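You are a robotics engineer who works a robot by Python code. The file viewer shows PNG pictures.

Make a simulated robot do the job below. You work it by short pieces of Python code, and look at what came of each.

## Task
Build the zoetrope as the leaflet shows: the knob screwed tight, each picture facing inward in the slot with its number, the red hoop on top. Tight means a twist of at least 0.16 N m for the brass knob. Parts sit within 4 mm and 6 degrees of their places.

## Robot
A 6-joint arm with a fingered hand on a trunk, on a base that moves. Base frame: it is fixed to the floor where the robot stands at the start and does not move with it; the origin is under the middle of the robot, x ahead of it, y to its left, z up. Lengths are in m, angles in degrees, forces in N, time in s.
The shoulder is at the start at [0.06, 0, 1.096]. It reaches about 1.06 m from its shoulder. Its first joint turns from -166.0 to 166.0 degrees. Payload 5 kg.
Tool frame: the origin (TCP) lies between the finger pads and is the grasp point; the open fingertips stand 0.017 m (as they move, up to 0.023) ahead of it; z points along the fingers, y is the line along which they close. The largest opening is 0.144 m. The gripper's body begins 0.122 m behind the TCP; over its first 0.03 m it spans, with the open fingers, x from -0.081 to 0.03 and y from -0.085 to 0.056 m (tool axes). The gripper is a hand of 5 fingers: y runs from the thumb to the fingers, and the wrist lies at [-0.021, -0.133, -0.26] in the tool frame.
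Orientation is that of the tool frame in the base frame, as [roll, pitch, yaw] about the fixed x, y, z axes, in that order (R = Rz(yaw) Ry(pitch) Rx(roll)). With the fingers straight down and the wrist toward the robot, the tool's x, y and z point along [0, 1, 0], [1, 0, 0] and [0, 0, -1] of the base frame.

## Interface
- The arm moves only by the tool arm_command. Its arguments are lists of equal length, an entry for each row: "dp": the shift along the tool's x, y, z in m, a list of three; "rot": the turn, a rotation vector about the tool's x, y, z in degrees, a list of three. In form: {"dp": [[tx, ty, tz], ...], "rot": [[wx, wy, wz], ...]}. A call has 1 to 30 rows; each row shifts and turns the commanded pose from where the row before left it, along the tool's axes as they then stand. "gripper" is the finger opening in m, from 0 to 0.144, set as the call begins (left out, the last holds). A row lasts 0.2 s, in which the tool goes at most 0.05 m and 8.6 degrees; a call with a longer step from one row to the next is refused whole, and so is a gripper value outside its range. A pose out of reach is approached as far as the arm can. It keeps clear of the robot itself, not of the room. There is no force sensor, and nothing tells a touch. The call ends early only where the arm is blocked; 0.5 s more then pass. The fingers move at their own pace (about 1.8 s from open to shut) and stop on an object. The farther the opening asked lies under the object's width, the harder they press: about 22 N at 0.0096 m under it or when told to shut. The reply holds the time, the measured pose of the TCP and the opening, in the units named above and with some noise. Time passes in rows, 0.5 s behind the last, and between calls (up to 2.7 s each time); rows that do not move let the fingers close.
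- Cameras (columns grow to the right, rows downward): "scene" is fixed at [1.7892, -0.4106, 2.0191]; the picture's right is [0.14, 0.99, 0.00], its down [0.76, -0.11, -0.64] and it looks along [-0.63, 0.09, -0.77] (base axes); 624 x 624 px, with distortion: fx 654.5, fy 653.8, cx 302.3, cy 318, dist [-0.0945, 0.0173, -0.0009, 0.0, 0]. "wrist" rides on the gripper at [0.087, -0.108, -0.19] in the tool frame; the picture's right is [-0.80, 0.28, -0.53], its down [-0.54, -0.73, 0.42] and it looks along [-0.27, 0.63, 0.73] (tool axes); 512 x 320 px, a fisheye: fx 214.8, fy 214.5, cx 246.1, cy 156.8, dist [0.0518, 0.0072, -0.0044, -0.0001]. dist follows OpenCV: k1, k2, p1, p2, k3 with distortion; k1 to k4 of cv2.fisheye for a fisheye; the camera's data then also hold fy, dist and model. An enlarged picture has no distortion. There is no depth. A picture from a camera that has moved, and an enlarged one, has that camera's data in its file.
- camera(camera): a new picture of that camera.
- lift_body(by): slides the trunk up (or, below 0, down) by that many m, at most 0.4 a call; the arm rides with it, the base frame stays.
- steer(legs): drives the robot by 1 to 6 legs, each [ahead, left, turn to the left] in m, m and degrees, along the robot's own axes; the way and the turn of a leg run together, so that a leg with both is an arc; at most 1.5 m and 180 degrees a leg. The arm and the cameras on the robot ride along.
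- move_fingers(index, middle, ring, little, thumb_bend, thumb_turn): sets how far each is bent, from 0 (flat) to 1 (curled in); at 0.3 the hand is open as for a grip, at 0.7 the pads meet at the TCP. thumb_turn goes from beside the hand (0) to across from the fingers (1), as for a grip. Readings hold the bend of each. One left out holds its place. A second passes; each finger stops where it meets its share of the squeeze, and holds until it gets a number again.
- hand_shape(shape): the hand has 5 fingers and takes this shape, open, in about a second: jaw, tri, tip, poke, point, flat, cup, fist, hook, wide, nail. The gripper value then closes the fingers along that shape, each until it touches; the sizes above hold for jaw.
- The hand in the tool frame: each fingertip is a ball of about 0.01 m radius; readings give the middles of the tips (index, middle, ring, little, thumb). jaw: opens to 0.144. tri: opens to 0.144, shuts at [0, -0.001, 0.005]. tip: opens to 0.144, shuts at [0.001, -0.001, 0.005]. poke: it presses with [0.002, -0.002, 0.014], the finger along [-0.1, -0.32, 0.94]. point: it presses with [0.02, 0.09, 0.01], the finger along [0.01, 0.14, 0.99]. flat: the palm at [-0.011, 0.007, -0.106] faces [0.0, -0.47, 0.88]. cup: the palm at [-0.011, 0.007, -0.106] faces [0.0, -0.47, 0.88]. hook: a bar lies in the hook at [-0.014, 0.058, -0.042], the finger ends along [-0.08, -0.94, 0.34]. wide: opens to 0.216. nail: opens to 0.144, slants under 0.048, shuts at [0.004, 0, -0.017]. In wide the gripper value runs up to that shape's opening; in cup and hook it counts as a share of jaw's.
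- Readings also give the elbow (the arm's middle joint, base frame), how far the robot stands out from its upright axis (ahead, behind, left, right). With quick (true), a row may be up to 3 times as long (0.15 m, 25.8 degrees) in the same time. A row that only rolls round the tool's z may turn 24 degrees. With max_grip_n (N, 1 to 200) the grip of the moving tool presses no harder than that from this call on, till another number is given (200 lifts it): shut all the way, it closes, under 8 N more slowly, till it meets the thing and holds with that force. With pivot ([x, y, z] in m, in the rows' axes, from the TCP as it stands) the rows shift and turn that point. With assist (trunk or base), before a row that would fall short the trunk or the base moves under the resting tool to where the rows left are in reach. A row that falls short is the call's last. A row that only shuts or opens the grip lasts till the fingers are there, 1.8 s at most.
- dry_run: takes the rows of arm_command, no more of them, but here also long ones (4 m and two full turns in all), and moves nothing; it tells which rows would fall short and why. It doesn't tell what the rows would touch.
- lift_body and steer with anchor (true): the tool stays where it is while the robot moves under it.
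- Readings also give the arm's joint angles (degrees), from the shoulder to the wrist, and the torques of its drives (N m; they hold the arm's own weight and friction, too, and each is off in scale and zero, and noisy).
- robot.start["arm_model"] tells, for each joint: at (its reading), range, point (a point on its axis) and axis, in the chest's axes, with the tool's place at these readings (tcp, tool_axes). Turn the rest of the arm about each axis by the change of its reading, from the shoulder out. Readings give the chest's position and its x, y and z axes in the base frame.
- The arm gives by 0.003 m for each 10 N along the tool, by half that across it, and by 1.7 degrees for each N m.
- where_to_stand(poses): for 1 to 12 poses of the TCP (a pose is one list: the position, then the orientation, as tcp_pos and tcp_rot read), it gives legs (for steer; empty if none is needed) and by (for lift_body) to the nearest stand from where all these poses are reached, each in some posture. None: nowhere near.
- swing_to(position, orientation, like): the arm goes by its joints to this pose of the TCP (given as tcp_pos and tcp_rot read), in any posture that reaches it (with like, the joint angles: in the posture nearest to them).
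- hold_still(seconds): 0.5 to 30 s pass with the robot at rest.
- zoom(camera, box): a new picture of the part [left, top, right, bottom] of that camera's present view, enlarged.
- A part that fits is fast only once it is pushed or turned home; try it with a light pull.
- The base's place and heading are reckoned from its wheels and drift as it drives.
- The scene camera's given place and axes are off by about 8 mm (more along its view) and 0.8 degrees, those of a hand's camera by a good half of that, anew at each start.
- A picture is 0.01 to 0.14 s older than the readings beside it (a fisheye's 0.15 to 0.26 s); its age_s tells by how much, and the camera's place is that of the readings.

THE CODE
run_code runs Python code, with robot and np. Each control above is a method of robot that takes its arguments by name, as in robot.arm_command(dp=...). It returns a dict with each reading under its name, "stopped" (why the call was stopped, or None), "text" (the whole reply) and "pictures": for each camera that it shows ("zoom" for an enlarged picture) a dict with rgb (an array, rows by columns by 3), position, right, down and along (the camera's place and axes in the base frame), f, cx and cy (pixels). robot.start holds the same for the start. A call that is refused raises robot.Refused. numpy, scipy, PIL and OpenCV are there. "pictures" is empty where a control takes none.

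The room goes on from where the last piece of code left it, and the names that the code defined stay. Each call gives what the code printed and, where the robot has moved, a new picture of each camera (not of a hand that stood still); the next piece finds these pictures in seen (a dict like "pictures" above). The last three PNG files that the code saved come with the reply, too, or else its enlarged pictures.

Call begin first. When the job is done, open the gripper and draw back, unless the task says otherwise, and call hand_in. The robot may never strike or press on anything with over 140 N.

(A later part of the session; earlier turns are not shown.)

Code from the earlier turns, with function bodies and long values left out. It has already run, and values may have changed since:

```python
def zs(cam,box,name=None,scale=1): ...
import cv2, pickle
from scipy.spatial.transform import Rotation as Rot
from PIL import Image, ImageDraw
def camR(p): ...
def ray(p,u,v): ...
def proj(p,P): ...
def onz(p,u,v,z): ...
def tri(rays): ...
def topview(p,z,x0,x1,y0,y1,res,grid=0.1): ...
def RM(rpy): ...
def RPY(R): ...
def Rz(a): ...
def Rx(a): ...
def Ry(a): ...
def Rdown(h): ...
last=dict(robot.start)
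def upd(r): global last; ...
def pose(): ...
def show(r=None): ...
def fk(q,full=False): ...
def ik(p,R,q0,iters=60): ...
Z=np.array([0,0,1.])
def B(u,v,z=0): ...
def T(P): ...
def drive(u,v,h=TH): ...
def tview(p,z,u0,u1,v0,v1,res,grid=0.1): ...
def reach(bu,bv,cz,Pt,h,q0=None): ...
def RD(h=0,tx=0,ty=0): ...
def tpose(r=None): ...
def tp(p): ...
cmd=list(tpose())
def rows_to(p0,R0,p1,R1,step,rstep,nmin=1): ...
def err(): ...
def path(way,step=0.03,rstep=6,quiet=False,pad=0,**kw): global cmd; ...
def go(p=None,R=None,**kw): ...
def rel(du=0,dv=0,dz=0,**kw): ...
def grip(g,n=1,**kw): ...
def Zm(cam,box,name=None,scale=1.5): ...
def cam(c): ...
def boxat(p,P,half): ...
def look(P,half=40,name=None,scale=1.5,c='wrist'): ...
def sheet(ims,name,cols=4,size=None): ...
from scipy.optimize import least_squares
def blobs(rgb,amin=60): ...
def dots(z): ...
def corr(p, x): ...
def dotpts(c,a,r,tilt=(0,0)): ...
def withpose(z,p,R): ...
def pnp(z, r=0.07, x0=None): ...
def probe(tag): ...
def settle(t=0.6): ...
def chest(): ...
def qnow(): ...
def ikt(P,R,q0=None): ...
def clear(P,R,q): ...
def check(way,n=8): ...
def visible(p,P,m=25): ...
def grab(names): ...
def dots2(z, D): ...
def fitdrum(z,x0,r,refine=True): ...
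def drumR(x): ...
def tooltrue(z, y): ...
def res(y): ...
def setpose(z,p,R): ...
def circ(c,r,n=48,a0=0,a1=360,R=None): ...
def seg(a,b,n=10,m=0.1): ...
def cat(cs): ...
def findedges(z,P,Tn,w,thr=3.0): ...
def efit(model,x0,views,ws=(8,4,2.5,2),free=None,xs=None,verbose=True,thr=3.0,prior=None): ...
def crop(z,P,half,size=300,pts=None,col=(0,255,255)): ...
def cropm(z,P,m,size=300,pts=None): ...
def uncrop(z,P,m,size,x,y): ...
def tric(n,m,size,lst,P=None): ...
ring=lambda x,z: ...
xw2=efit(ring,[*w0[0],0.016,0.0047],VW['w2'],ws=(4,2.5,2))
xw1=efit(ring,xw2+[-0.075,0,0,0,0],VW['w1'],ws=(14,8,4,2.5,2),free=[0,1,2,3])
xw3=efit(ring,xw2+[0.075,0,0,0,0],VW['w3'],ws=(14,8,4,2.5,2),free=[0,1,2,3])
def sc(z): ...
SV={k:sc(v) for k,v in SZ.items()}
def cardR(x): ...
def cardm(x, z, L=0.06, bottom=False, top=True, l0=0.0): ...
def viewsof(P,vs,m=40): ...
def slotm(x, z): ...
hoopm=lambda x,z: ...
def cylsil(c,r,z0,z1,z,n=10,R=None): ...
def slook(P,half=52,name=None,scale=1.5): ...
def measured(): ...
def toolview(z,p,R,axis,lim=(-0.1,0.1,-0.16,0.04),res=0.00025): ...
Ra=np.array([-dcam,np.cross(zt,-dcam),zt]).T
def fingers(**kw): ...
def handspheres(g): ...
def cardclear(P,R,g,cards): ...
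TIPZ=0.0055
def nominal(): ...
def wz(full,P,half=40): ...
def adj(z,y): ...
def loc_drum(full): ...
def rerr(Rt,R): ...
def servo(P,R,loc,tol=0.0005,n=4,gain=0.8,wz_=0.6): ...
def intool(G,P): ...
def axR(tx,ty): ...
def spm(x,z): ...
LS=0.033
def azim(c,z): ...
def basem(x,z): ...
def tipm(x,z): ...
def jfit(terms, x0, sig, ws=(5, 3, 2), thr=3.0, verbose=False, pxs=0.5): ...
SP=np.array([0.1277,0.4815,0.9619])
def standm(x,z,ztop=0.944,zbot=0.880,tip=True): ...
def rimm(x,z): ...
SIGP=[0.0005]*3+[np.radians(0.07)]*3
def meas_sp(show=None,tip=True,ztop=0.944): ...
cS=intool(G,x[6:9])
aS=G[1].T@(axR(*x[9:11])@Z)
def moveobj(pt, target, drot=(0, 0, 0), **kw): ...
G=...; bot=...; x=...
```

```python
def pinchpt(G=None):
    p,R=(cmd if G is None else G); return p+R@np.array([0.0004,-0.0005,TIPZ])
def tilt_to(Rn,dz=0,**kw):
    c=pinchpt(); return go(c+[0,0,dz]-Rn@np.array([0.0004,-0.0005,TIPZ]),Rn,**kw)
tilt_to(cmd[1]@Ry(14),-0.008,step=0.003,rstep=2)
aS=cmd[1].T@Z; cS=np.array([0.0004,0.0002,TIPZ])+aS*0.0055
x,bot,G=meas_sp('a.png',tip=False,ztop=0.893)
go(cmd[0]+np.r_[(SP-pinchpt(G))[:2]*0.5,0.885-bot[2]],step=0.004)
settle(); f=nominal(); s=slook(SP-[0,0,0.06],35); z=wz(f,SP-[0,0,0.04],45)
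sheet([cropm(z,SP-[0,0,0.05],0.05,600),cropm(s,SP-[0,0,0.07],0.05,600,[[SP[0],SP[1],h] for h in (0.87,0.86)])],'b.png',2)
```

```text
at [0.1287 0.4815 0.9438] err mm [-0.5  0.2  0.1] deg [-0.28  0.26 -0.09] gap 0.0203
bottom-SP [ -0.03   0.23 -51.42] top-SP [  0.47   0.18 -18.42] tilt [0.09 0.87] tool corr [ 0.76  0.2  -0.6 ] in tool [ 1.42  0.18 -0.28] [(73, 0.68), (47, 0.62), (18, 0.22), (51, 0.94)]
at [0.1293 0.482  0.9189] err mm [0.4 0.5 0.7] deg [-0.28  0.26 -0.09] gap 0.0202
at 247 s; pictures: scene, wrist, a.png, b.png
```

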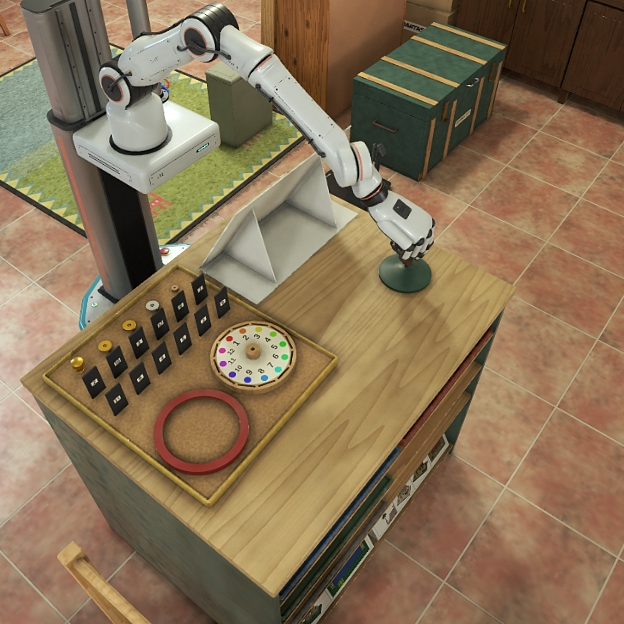

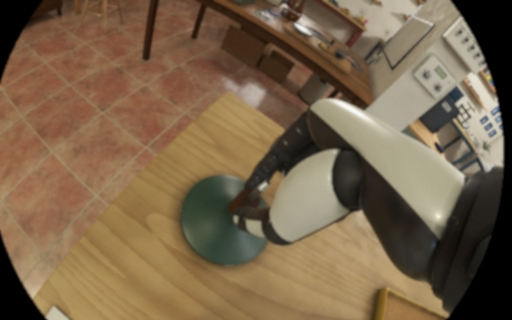

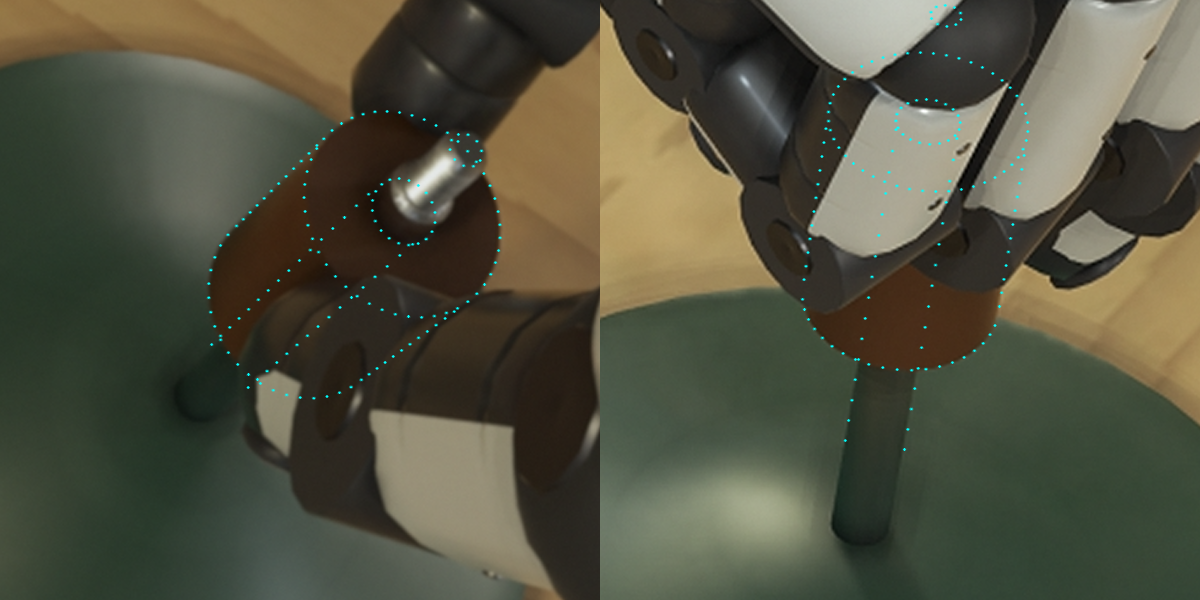

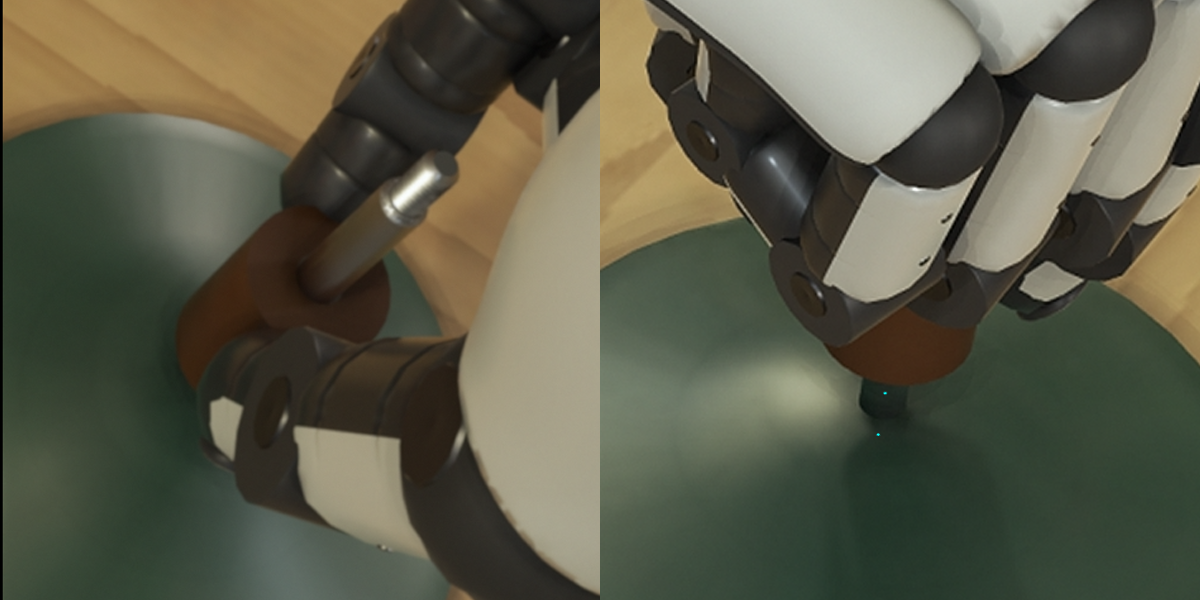

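```python
print(check([(cmd[0]-[0,0,0.017],None)]))
rel(dz=-0.017,step=0.003); grip(0.05,5); rel(dz=0.11,step=0.012); settle()
f=nominal(); s=slook(SP-[0,0,0.06],40); z=wz(f,SP-[0,0,0.06],45)
m=lambda x,z:spm(np.r_[x[6:11],LS],z)
x,q=jfit([(z,m),(s,m),(z,rimm)],np.r_[np.zeros(6),SP[0],SP[1],0.9005,0,0],SIGP+[0.002]*3+[2,2]); print(x,q)
sheet([cropm(z,SP-[0,0,0.05],0.07,600),cropm(s,SP-[0,0,0.06],0.07,600,m(x,s)[0])],'b.png',2)
```

```text
{'clear': np.float64(0.06), 'ikerr': np.float64(0.0), 'j5': 23, 'q': array([ -5.,  51.,  74.,  27.,  23., -35.])}
at [0.1284 0.48   0.9009] err mm [-0.5 -1.6 -0.3] deg [-0.4   0.34  0.13] gap 0.0202
gap 0.0495 tips [0.0001, 0.0364, 0.0065] [-0.0133, -0.0054, -0.0671] [0.0002, -0.0371, 0.0039] err [-0.4 -1.8 -0.2]
at [0.1276 0.4819 1.0114] err mm [-1.4  0.4  0.2] deg [-0.28  0.26  0.01] gap 0.0495
[ 0.0012 -0.0004 -0.0006  0.0001  0.0003  0.      0.1279  0.4812  0.9011 -0.07   -0.1424] [(99, 0.92), (101, 0.97), (56, 0.89)]
at 254 s; pictures: scene, wrist, b.png
```

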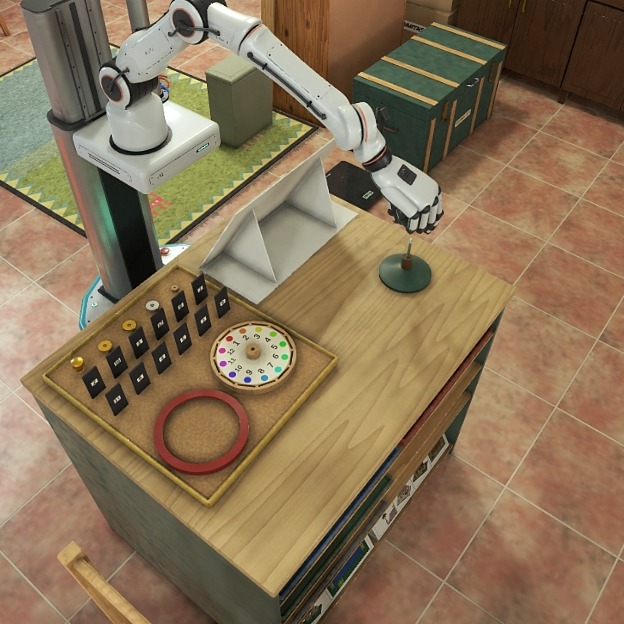

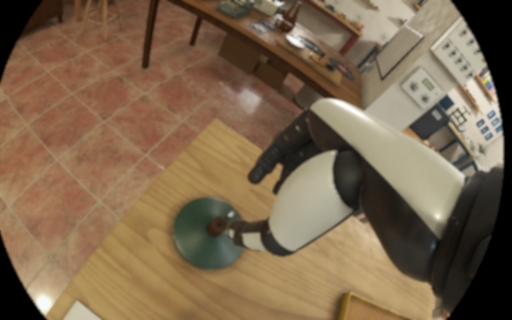

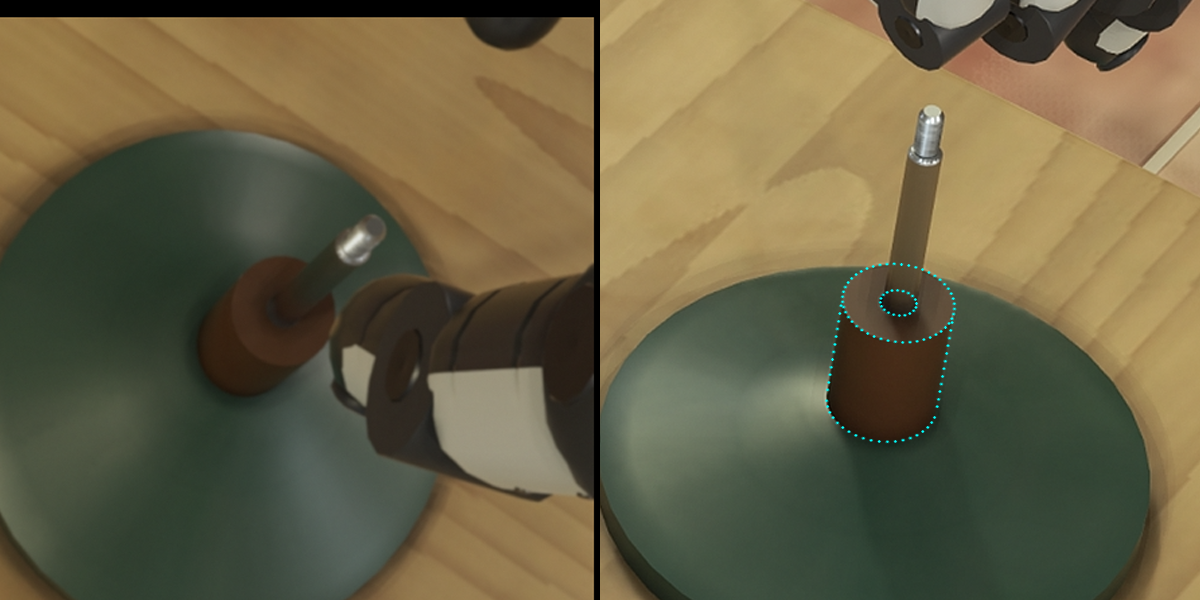

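```python
def safe(way,minclear=0.03,**kw):
    c=check(way)
    if c['clear']<minclear or c['ikerr']>1e-3: print(c); raise RuntimeError('unsafe')
    return path(way,**kw)
def wm(x,z,t):
    R=axR(x[3],x[4]); o=R.T@(z['position']-x[:3]); az=np.degrees(np.arctan2(o[1],o[0]))
    return cat([circ(x[:3],0.015,48,R=R),circ(x[:3],0.0042,20,R=R),circ(x[:3]-R@Z*t,0.015,20,az-65,az+65,R)])
for xw,k in((xw1,'a'),(xw2,'a'),(xw3,'b')): efit(lambda x,z:wm(x,z,x[5]),[*xw[:3],0,0,0.0045],[SV[k]],free=[0,1,5],ws=(3,2))
rel(dz=0.04,quiet=True); upd(robot.hand_shape(shape='tri'))
Rw=RD(-45,-1.5,1); 
safe([([0.40,0.48,1.07],RD(0)),([0.62,0.40,1.08],RD(-10)),([0.66,0.15,1.05],Rw),([0.609,0.088,0.96],Rw)],gripper=0.046)
settle(); f=loc_drum(nominal()); print(f.get('n'),f['tp'][0],last['fingertips'],last['finger_gap'])
z=wz(f,xw1[:3],45); efit(ring,xw1,[z],free=[0,1],ws=(6,3,2))
Image.fromarray(cropm(z,xw1[:3]+[0,0,0.02],0.06,700,ring(xw1,z)[0])).save('a.png')
```

```text
fit [0.6089 0.0879 0.8686 0.     0.     0.0039] med|r| 0.10 inl 1.00 n 88
fit [0.6838 0.091  0.8686 0.     0.     0.0039] med|r| 0.15 inl 1.00 n 88
fit [0.7588 0.0942 0.8687 0.     0.     0.0039] med|r| 0.13 inl 1.00 n 88
at [0.609  0.0893 0.9612] err mm [-0.   1.3  1.2] deg [ 0.14  0.28 -0.02] gap 0.0472
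12 [0.6102 0.0889 0.962 ] [[0.012, 0.0326, 0.0052], [-0.0116, 0.0328, 0.0052], [-0.0352, -0.0099, -0.0776], [-0.0502, -0.0112, -0.0879], [-0.0002, -0.0348, 0.0044]] 0.0472
fit [0.6089 0.0885 0.8686 0.015  0.0042] med|r| 0.09 inl 1.00 n 68
at 265 s; pictures: scene, wrist, a.png
```

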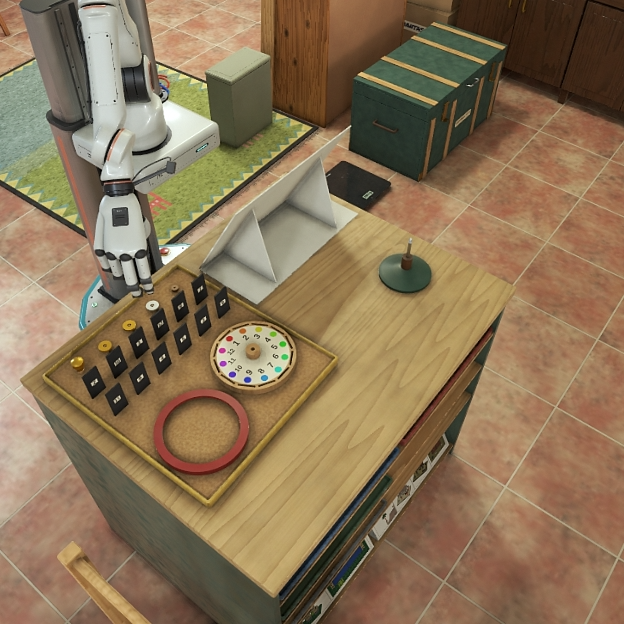

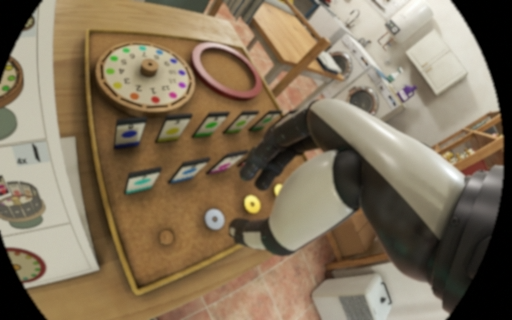

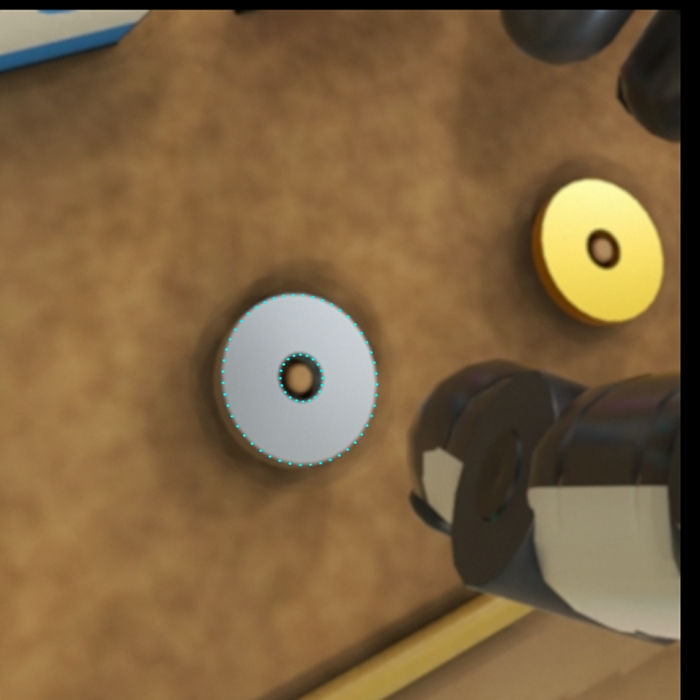

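```python
def pickwasher(xw,Rw,zc=0.8674,N=8):
    Pg=np.array([xw[0],xw[1],zc])-Rw@[0,0.0006,0.0048]
    go(Pg+[0,0,0.03],Rw,step=0.015,quiet=True); go(Pg+[0,0,0.008],Rw,step=0.005,quiet=True)
    servo(Pg+[0,0,0.008],Rw,loc_drum,tol=0.0007,n=3)
    rel(dz=-0.008,step=0.002)
    f=servo(Pg,Rw,loc_drum,tol=0.0006,n=3,wz_=1); print(last['fingertips'])
    return Pg,f
Pg,f=pickwasher(xw1,Rw)
z=wz(f,xw1[:3],45); s=slook(xw1[:3],30)
sheet([cropm(z,xw1[:3],0.045,600,ring(xw1,z)[0]),cropm(s,xw1[:3],0.06,600)],'a.png',2)
```

```text
servo e [-0.46 -0.   -2.47] [-0.1   0.35 -0.02]
  servo e [-0.09  0.24  0.22] [-0.12  0.37 -0.02]
at [0.6082 0.0892 0.8735] err mm [0.1 1.5 3.3] deg [-0.14  0.42 -0.12] gap 0.0471
  servo e [-0.2  -0.33 -1.83] [-0.25  0.56 -0.  ]
  servo e [-0.39 -0.67 -2.15] [-0.32  0.63  0.01]
  servo e [-0.49  0.06 -1.89] [-0.41  0.73  0.03]
[[0.012, 0.0326, 0.0052], [-0.0116, 0.0328, 0.0052], [-0.0352, -0.0099, -0.0776], [-0.0502, -0.0112, -0.0879], [-0.0002, -0.0341, 0.0041]]
at 272 s; pictures: scene, wrist, a.png
```

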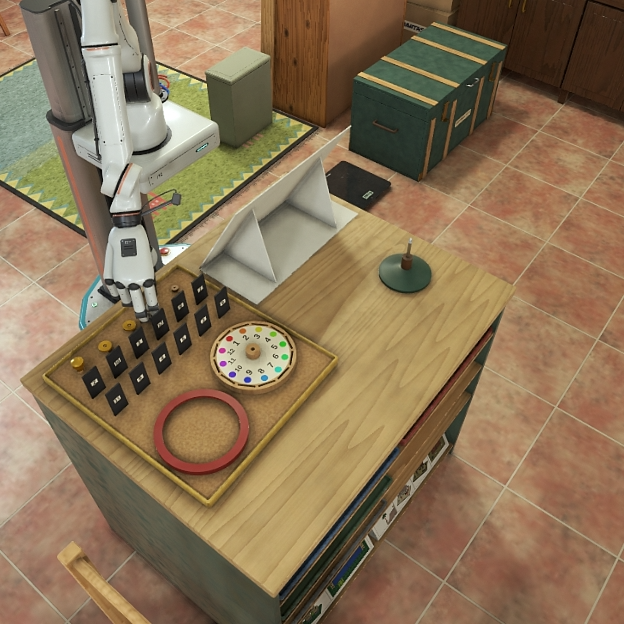

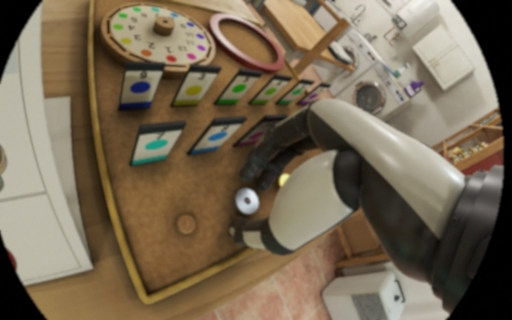

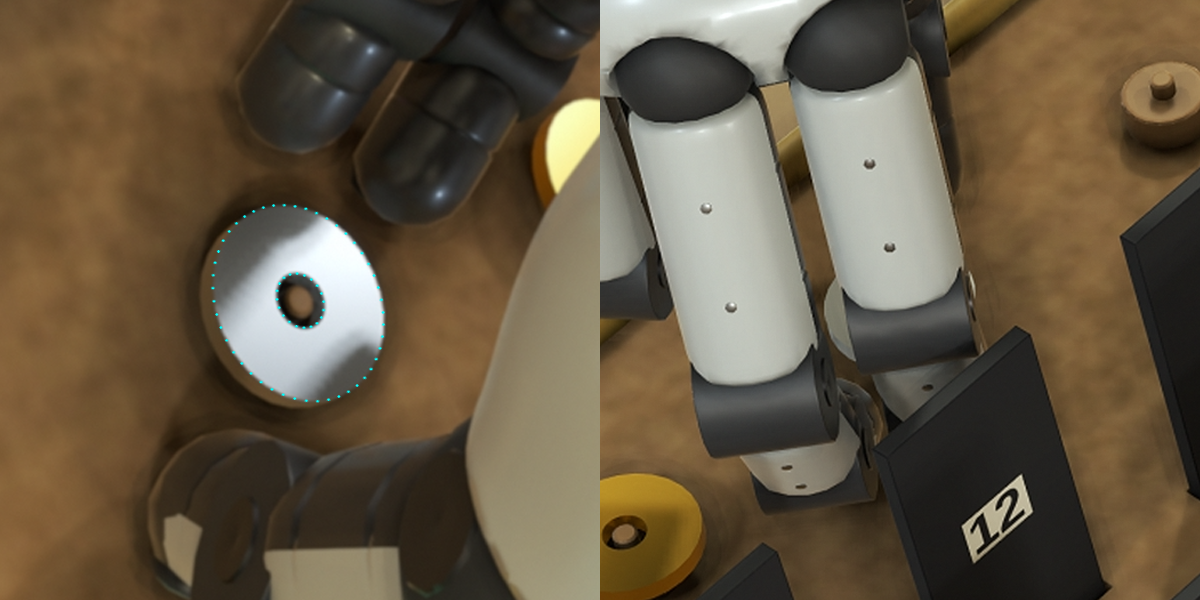

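```python
print(cmd[0]); go([cmd[0][0],cmd[0][1],0.8725],RD(-45,-0.7,0.5)); settle()
f=loc_drum(nominal()); print(f['tp'][0],(f['tp'][0]-Pg)*1000)
grip(0.0,10,max_grip_n=8); settle()
f=loc_drum(nominal()); GRASP=f['tp']; print(GRASP[0])
z=wz(f,xw1[:3],45); a=cropm(z,xw1[:3],0.04,600,ring(xw1,z)[0])
rel(dz=0.012,step=0.003); settle()
f=loc_drum(nominal()); cW=intool(GRASP,xw1[:3]); c=f['tp'][0]+f['tp'][1]@cW; z=wz(f,c,45)
print(cW,last['fingertips'])
sheet([a,cropm(z,c,0.04,600,ring(np.r_[c,xw1[3:]],z)[0])],'a.png',2)
```

```text
[0.6076 0.0869 0.867 ]
at [0.6088 0.0879 0.8738] err mm [1.1 1.  1.3] deg [-0.07  0.49 -0.  ] gap 0.0464
[0.6087 0.0872 0.8745] [ 0.2208 -0.5379  2.2929]
gap 0.0184 tips [0.0121, 0.0204, 0.0049] [-0.0123, 0.0189, 0.0061] [-0.0005, -0.0209, 0.0049] err [1.  0.7 0.1]
[0.6087 0.0869 0.8747]
at [0.6076 0.0887 0.8843] err mm [-0.   1.8 -0.2] deg [ 0.14  0.28 -0.  ] gap 0.0131
[0.0007 0.001  0.0061] [[0.0123, 0.0161, 0.0045], [-0.0117, 0.0135, 0.0048], [-0.035, -0.0071, -0.0931], [-0.0518, -0.0068, -0.0998], [0.0, -0.0131, 0.0026]]
at 279 s; pictures: scene, wrist, a.png
```

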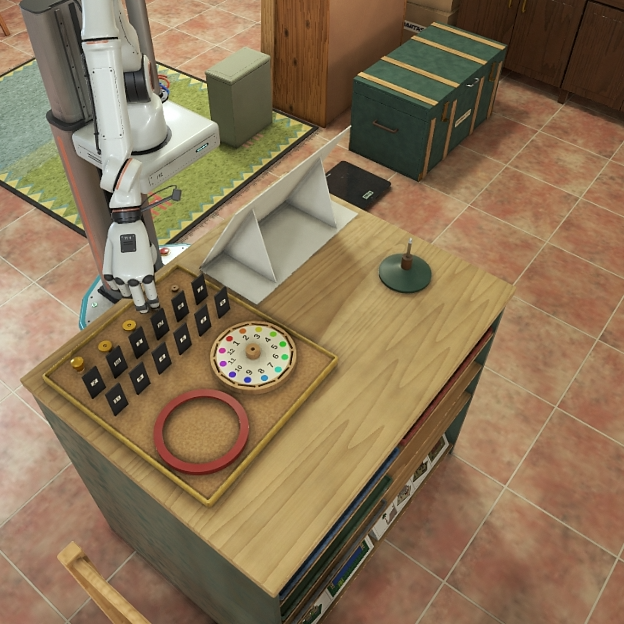

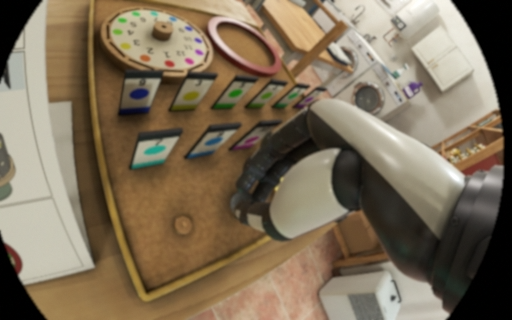

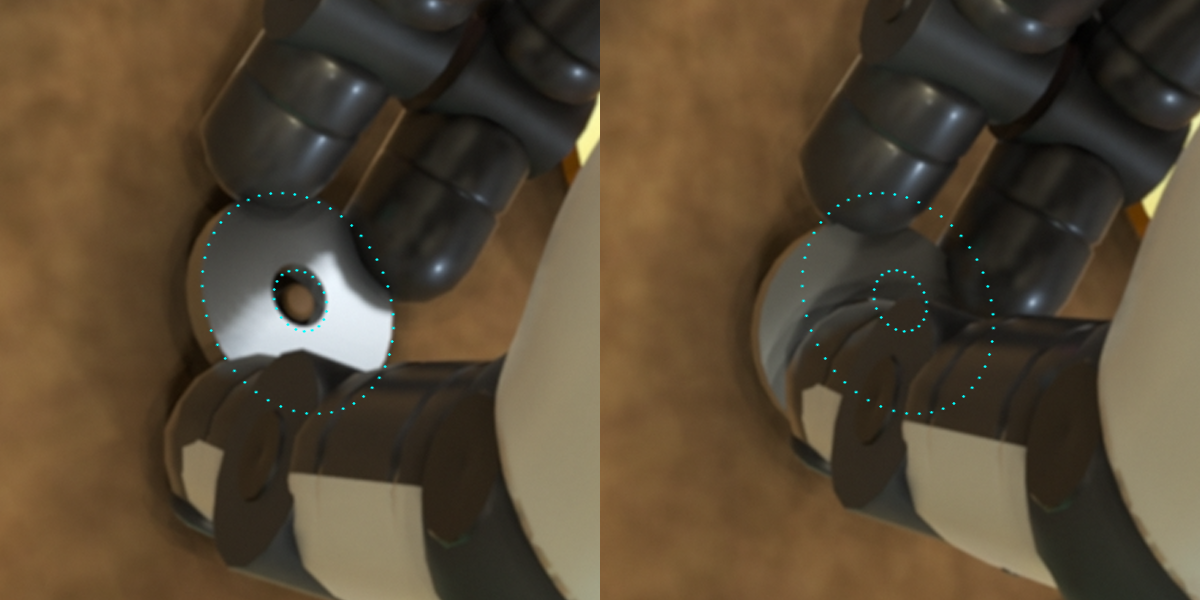

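```python
grip(0.046,6); rel(dz=0.06,step=0.01); settle()
f=loc_drum(nominal()); z=wz(f,xw1[:3],45); efit(ring,xw1,[z],free=[0,1],ws=(8,4,2)); a=cropm(z,xw1[:3],0.04,600,ring(xw1,z)[0])
rel(dz=0.1); upd(robot.hand_shape(shape='nail'))
P=np.array([0.66,0.36,1.12]); safe([(P,RD(0)),(P,Rz(-3)@Ra)],gripper=0.04); settle(); print(last['fingertips'])
p,R=nominal()['tp']; z=slook(p+R@[0,0,-0.03],40); b=toolview(z,p,R,1,(-0.08,0.08,-0.10,0.02),0.00016); b.save('b.png')
grip(0.028,4); settle(); z=slook(p+R@[0,0,-0.03],40); b=toolview(z,p,R,1,(-0.08,0.08,-0.10,0.02),0.00016); b.save('c.png')
Image.fromarray(a).save('a.png')
```

```text
gap 0.044 tips [0.0118, 0.0332, 0.0064] [-0.0124, 0.0331, 0.0061] [-0.0006, -0.0335, 0.0046] err [-0.4  1.8  0.1]
at [0.6081 0.0871 0.9434] err mm [ 0.4  0.2 -1.1] deg [0.28 0.28 0.09] gap 0.044
fit [0.609  0.0896 0.8686 0.015  0.0042] med|r| 0.50 inl 0.50 n 10
at [0.6098 0.0867 1.0456] err mm [ 2.1 -0.2  1.1] deg [ 0.14  0.   -0.01] gap 0.044
at [0.6616 0.3593 1.1196] err mm [ 1.6 -0.7 -0.4] deg [0.51 0.26 0.29] gap 0.0397
[[0.0022, 0.0296, -0.0154], [-0.0124, -0.0046, -0.0671], [-0.0354, -0.0098, -0.0779], [-0.0504, -0.012, -0.0885], [0.0014, -0.0322, -0.0174]]
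gap 0.0276 tips [0.0028, 0.0241, -0.0148] [-0.012, -0.0061, -0.0675] [0.003, -0.0256, -0.0174] err [ 1.6 -0.7 -0.5]
at 294 s; pictures: scene, wrist, b.png, c.png, a.png
```

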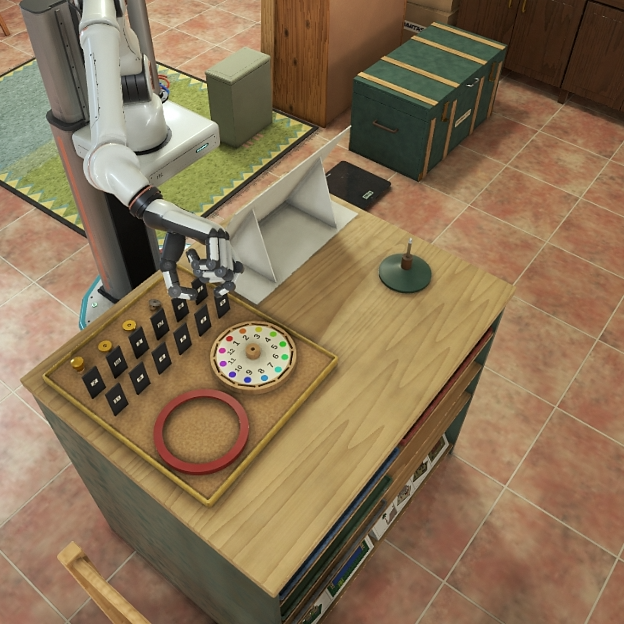

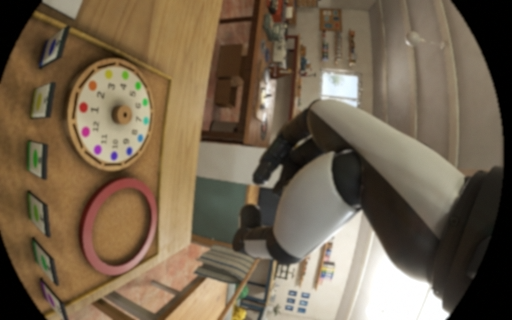

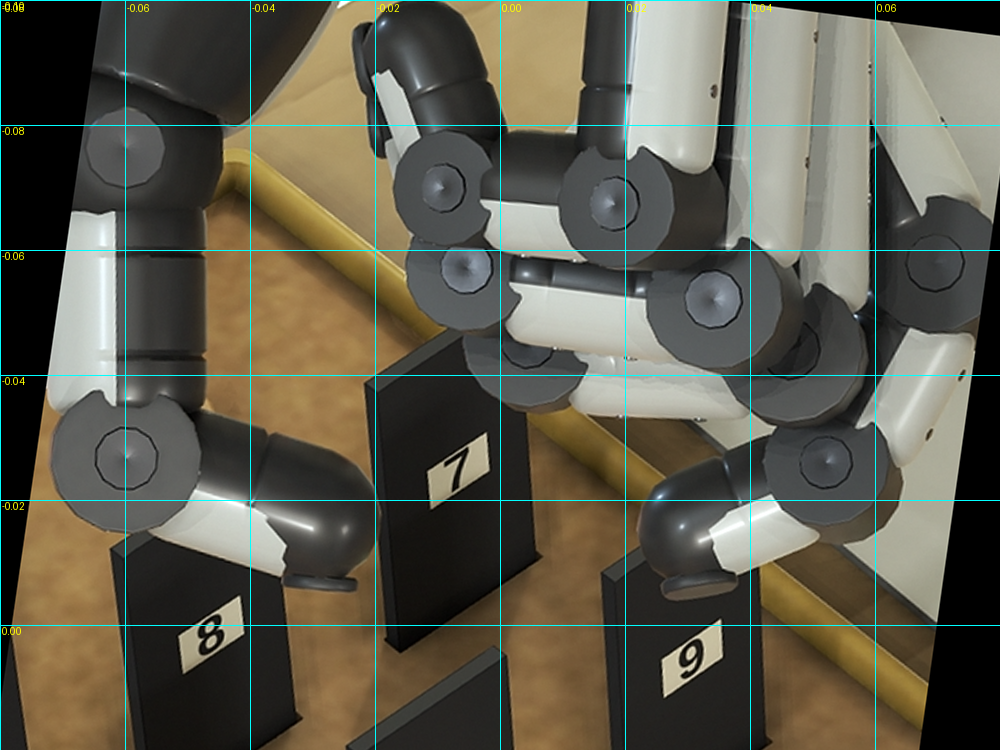

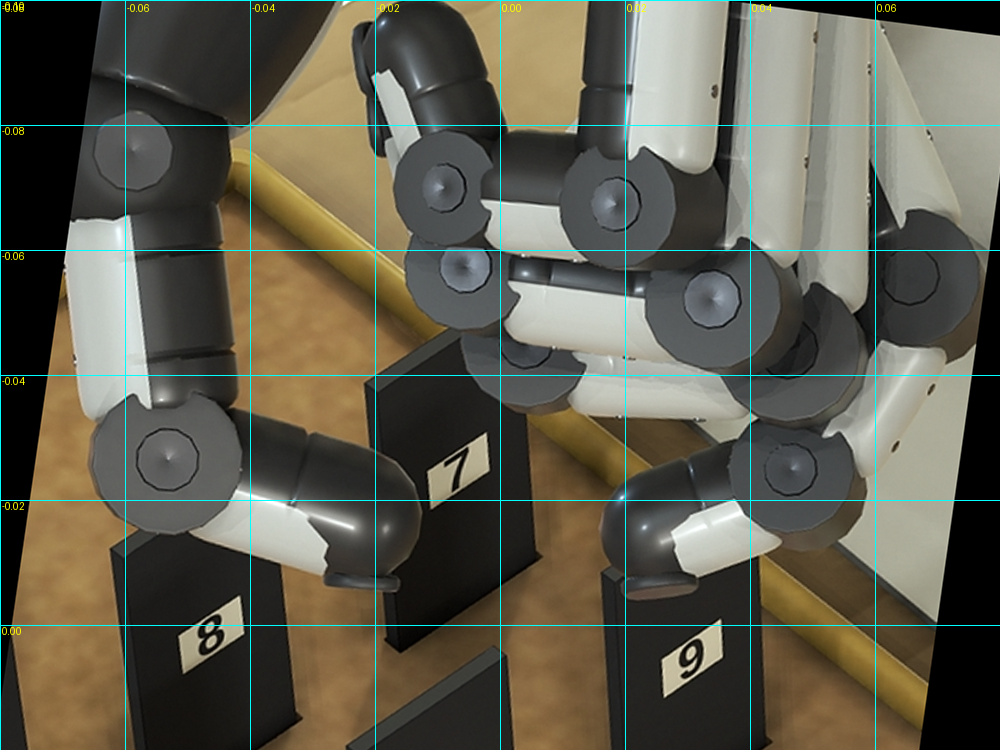

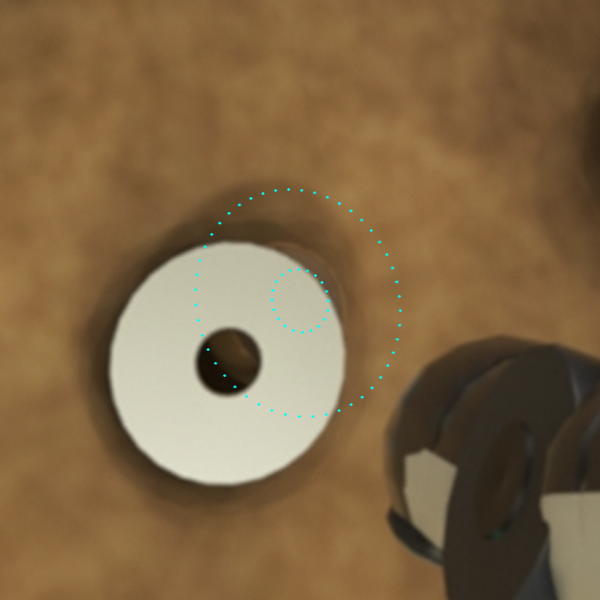

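```python
Pw=np.array([0.598,0.088,0.865]); WV=[]
for P_,R_ in [([0.68,0.2,1.05],RD(0)),([0.66,0.10,0.99],RD(-45)),([0.62,0.04,0.99],RD(0)),([0.70,0.02,1.0],RD(-20))]:
    safe([(P_,R_)],quiet=True,gripper=0.044); settle(); f=loc_drum(nominal()); WV.append(wz(f,Pw,36))
safe([([0.72,-0.05,1.1],RD(-20))],quiet=True); s=slook(Pw,26)
sheet([cropm(z,Pw,0.035,450,[Pw]) for z in WV+[s]],'a.png',3)
```

```text
at 307 s; pictures: scene, wrist, a.png
```

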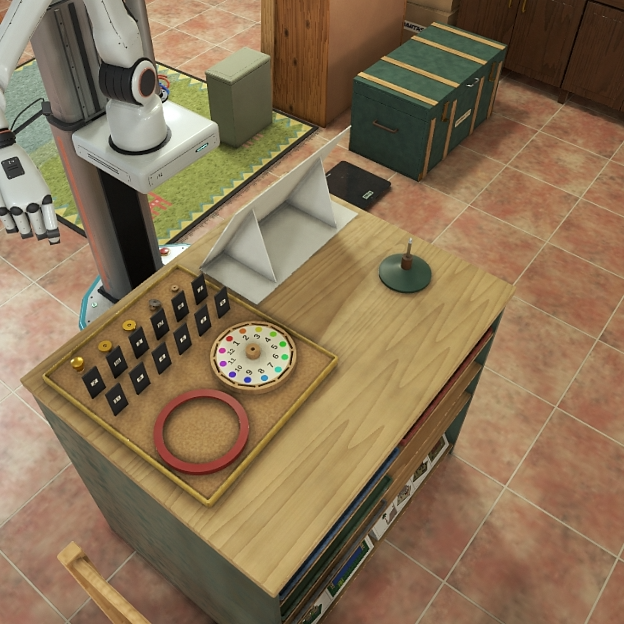

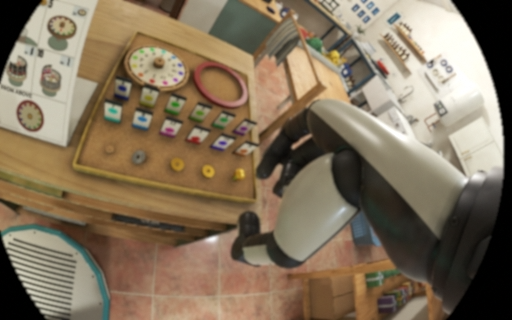

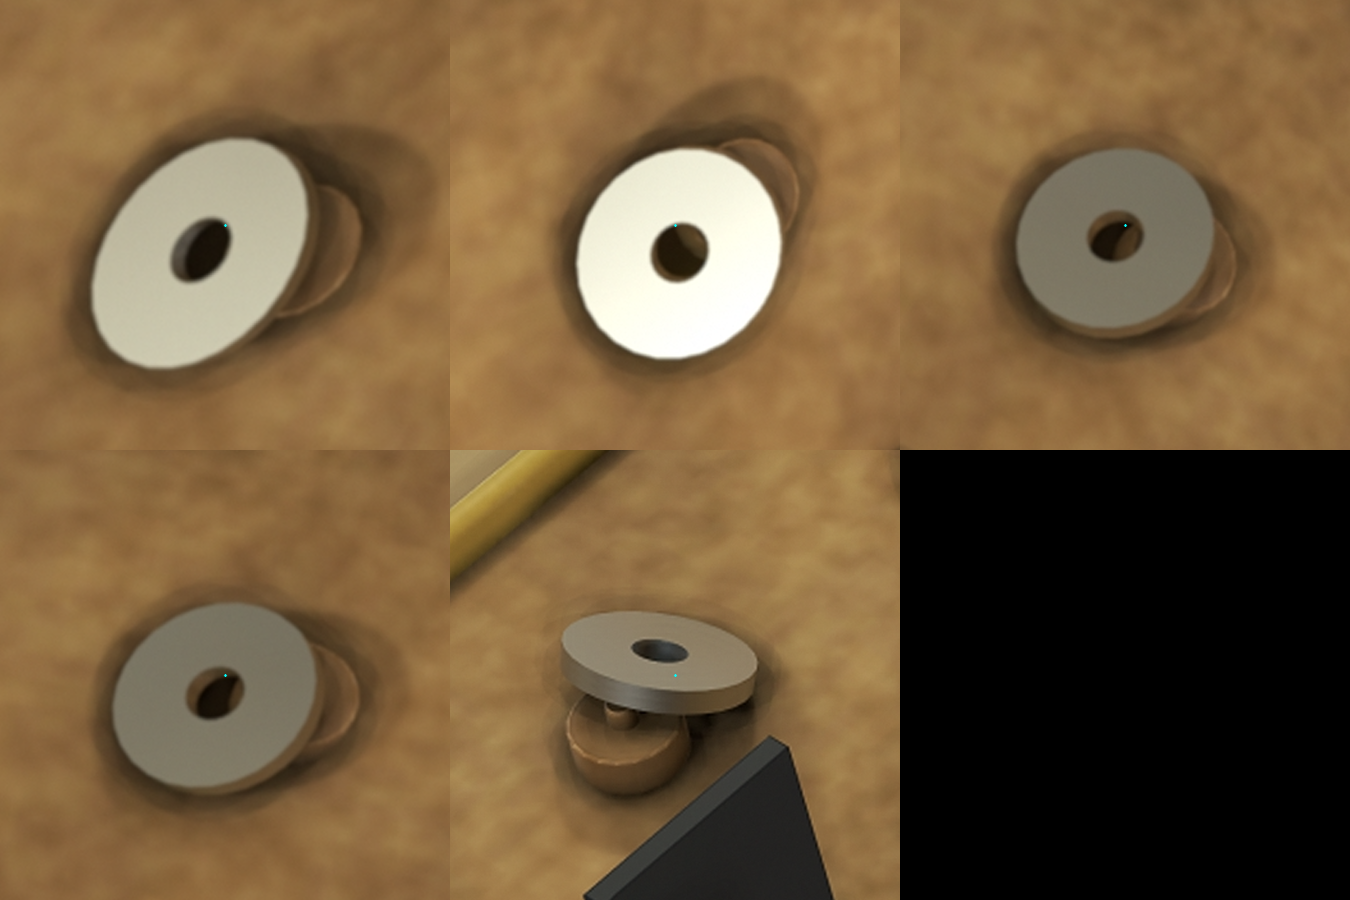

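```python
VV=WV+[s]
c0=tri([ray(z,*uncrop(z,Pw,0.035,450,x,y)) for z,(x,y) in zip(VV,[(201,250),(229,252),(215,236),(215,243),(210,201)])]);print(c0)
ringt=lambda x,z:cat([circ(x[:3],0.015,48,R=axR(x[3],x[4])),circ(x[:3],0.0042,20,R=axR(x[3],x[4]))])
xl=efit(ringt,[*c0[0],5,-26],VV,xs=[1e-3]*3+[1,1],ws=(14,8,4,2.5,2))
sheet([cropm(z,Pw,0.035,450,ringt(xl,z)[0]) for z in VV],'a.png',3); print(axR(*xl[3:5])@Z)
```

```text
(array([0.597 , 0.0841, 0.8671]), [0.0001, 0.0001, 0.0004, 0.0003, 0.0])
fit [  0.597    0.084    0.867    6.6216 -29.3376] med|r| 0.40 inl 0.76 n 334
[-0.4888 -0.1103  0.8654]
at 307 s; pictures: a.png
```

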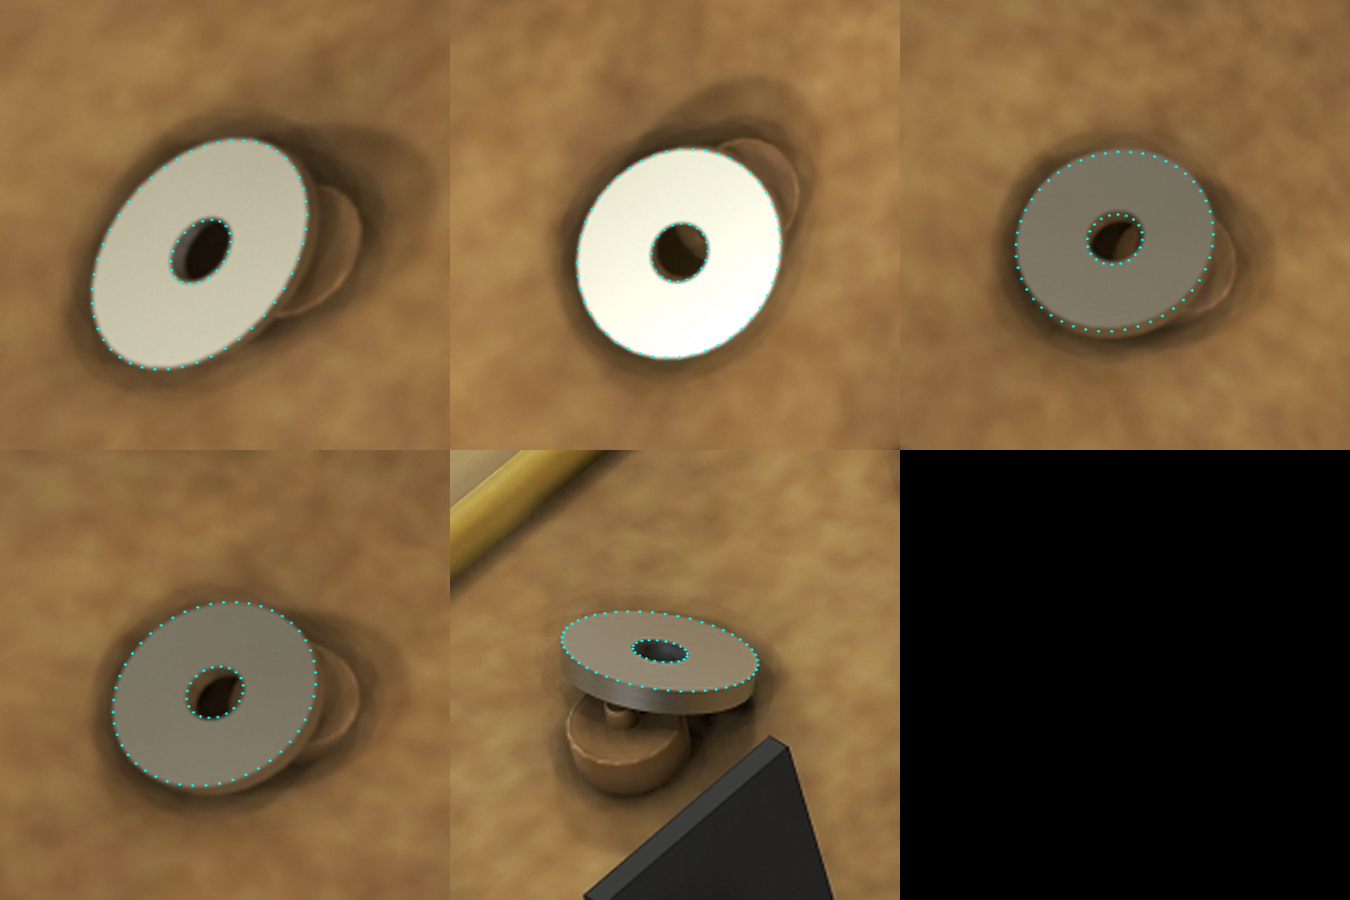

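```python
Pr=np.array([0.60,0.04,0.86]); RV=[]
for P_,R_ in [([0.68,0.02,1.0],RD(0)),([0.66,0.06,0.98],RD(-70)),([0.68,0.13,1.02],RD(0))]:
    safe([(P_,R_)],quiet=True); settle(); f=loc_drum(nominal()); RV.append(wz(f,[0.58,0.06,0.86],55))
safe([([0.72,-0.05,1.1],RD(-20))],quiet=True); s=slook([0.56,0.06,0.86],30)
ims=[]
for z in RV+[s]:
    for h in (0.856,0.862): ims.append(tview2(z,h) if False else None)
def tv(z,h,u0,u1,v0,v1,res,grid=0.01):
    us=np.arange(u0,u1,res); vs=np.arange(v1,v0,-res); VV_,UU=np.meshgrid(vs,us,indexing='ij')
    uv=proj(z,np.c_[UU.ravel(),VV_.ravel(),np.full(UU.size,h)]).astype(np.float32).reshape(UU.shape+(2,))
    im=Image.fromarray(cv2.remap(z['rgb'],uv[...,0],uv[...,1],cv2.INTER_CUBIC)); d=ImageDraw.Draw(im)
    if grid:
        for v in np.arange(np.ceil(v0/grid)*grid,v1,grid): r=(v1-v)/res; d.line([0,r,12,r],fill=(0,255,255)); d.text((14,r-5),'%.3f'%v,fill=(255,255,0))
        for u in np.arange(np.ceil(u0/grid)*grid,u1,grid*2): c=(u-u0)/res; d.line([c,0,c,12],fill=(0,255,255)); d.text((c+2,2),'%.3f'%u,fill=(255,255,0))
    return im
print([z['position'] for z in RV])
sheet([tv(z,0.856,0.52,0.63,0.01,0.11,0.0002) for z in RV+[s]],'a.png',2)
```

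```text
[array([ 0.592 , -0.0962,  1.1893]), array([0.5217, 0.105 , 1.1703]), array([0.5905, 0.0111, 1.2104])]
at 319 s; pictures: scene, wrist, a.png
```

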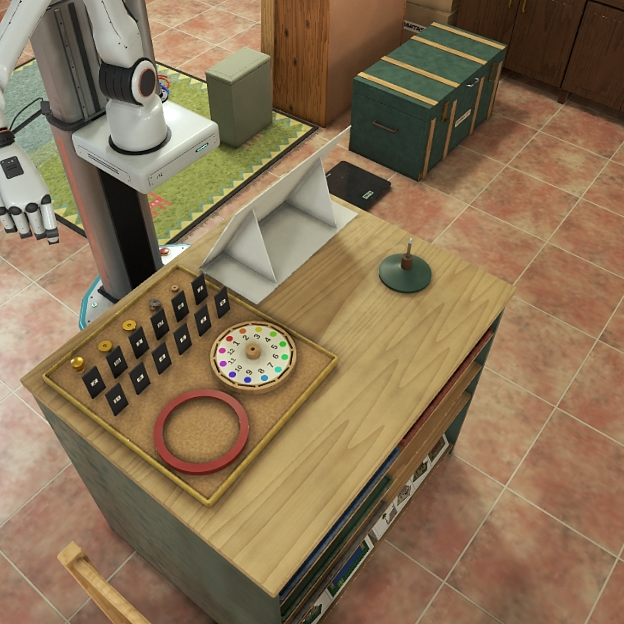

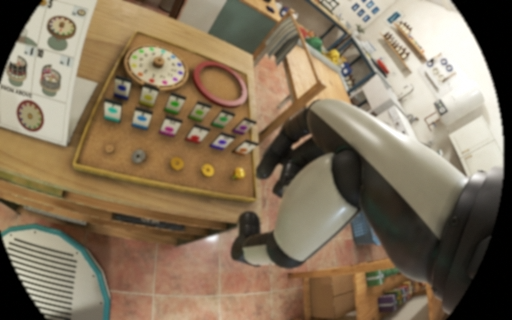

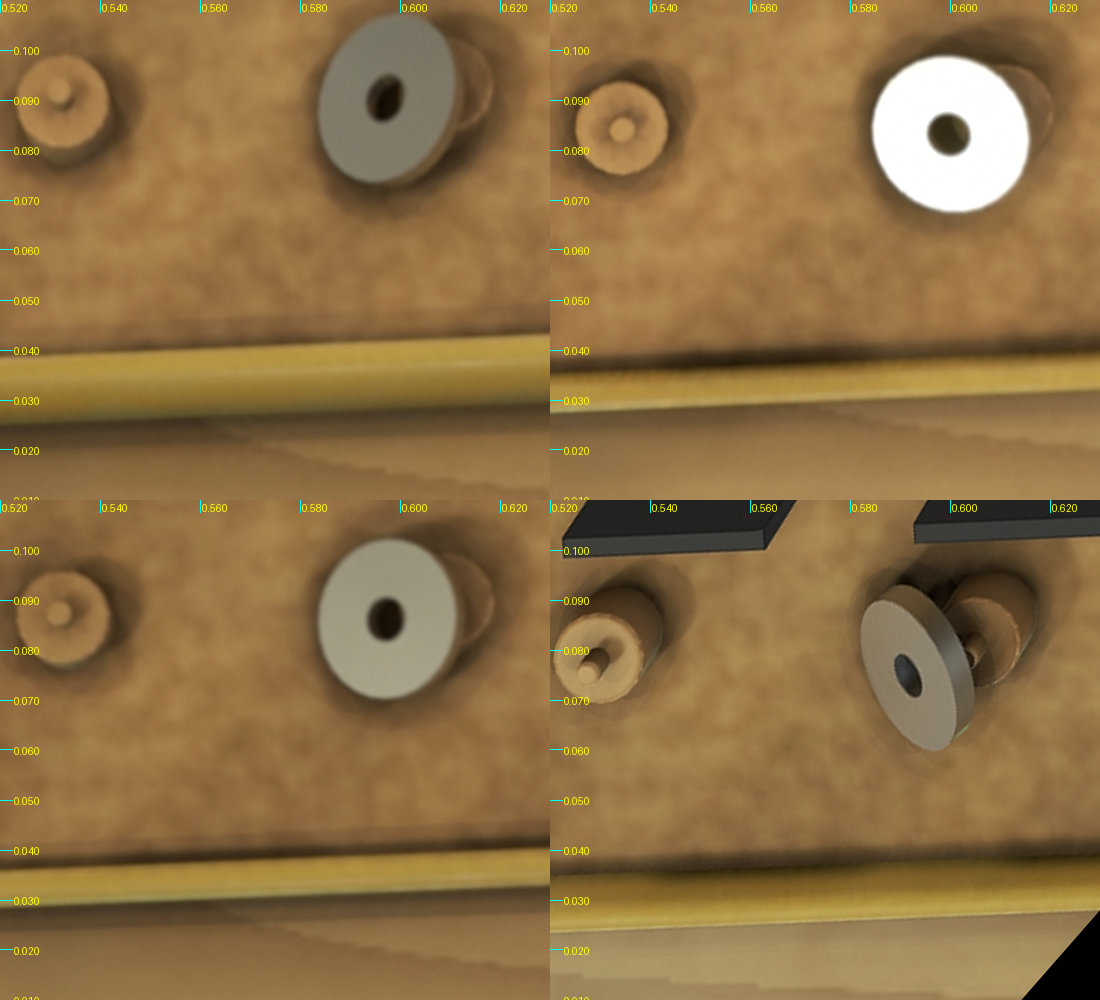

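```python
nl=axR(*xl[3:5])@Z; cl=xl[:3]-0.002*nl
hl=np.degrees(np.arctan2(-nl[1],-nl[0])); Rl=RD(hl,0,-np.degrees(np.arccos(nl[2])))@Rx(-1.5); print(hl,Rl[:,2],nl)
Pl=cl-Rl@[0.0028,-0.0005,-0.010]
print(check([(Pl+[0,0,0.12],Rl),(Pl,Rl)]))
safe([(Pl+[0,0,0.13],Rl),(Pl+[0,0,0.06],Rl)],gripper=0.037); settle(); print(last['fingertips'],last['finger_gap'])
f=servo(Pl+[0,0,0.06],Rl,loc_drum,tol=0.001,n=2); print(f.get('n'))
rel(dz=-0.04,step=0.006); f=servo(Pl+[0,0,0.02],Rl,loc_drum,tol=0.0007,n=3)
z=wz(f,cl,60); s=slook(cl+[0,0.03,0.02],35)
sheet([cropm(z,cl+[0,0.02,0.02],0.07,700,ringt(xl,z)[0]),cropm(s,cl+[0,0.03,0.03],0.07,700)],'a.png',2)
```

```text
12.7187039915013 [ 0.4829  0.1358 -0.8651] [-0.4888 -0.1103  0.8654]
{'clear': np.float64(0.077), 'ikerr': np.float64(0.2216), 'j5': 25, 'q': array([  48.,   23.,  137.,  127.,   36., -172.])}
{'clear': np.float64(0.088), 'ikerr': np.float64(0.1448), 'j5': 25, 'q': array([  48.,   13.,  139.,  118.,   30., -172.])}
Traceback (most recent call last):
  File "code51", line 6, in <module>
    safe([(Pl+[0,0,0.13],Rl),(Pl+[0,0,0.06],Rl)],gripper=0.037); settle(); print(last['fingertips'],last['finger_gap'])
    ~~~~^^^^^^^^^^^^^^^^^^^^^^^^^^^^^^^^^^^^^^^^^^^^^^^^^^^^^^^
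  File "code44", line 4, in safe
    if c['clear']<minclear or c['ikerr']>1e-3: print(c); raise RuntimeError('unsafe')
                                                         ^^^^^^^^^^^^^^^^^^^^^^^^^^^^
RuntimeError: unsafe
at 319 s; pictures: none, as the robot has not moved
```

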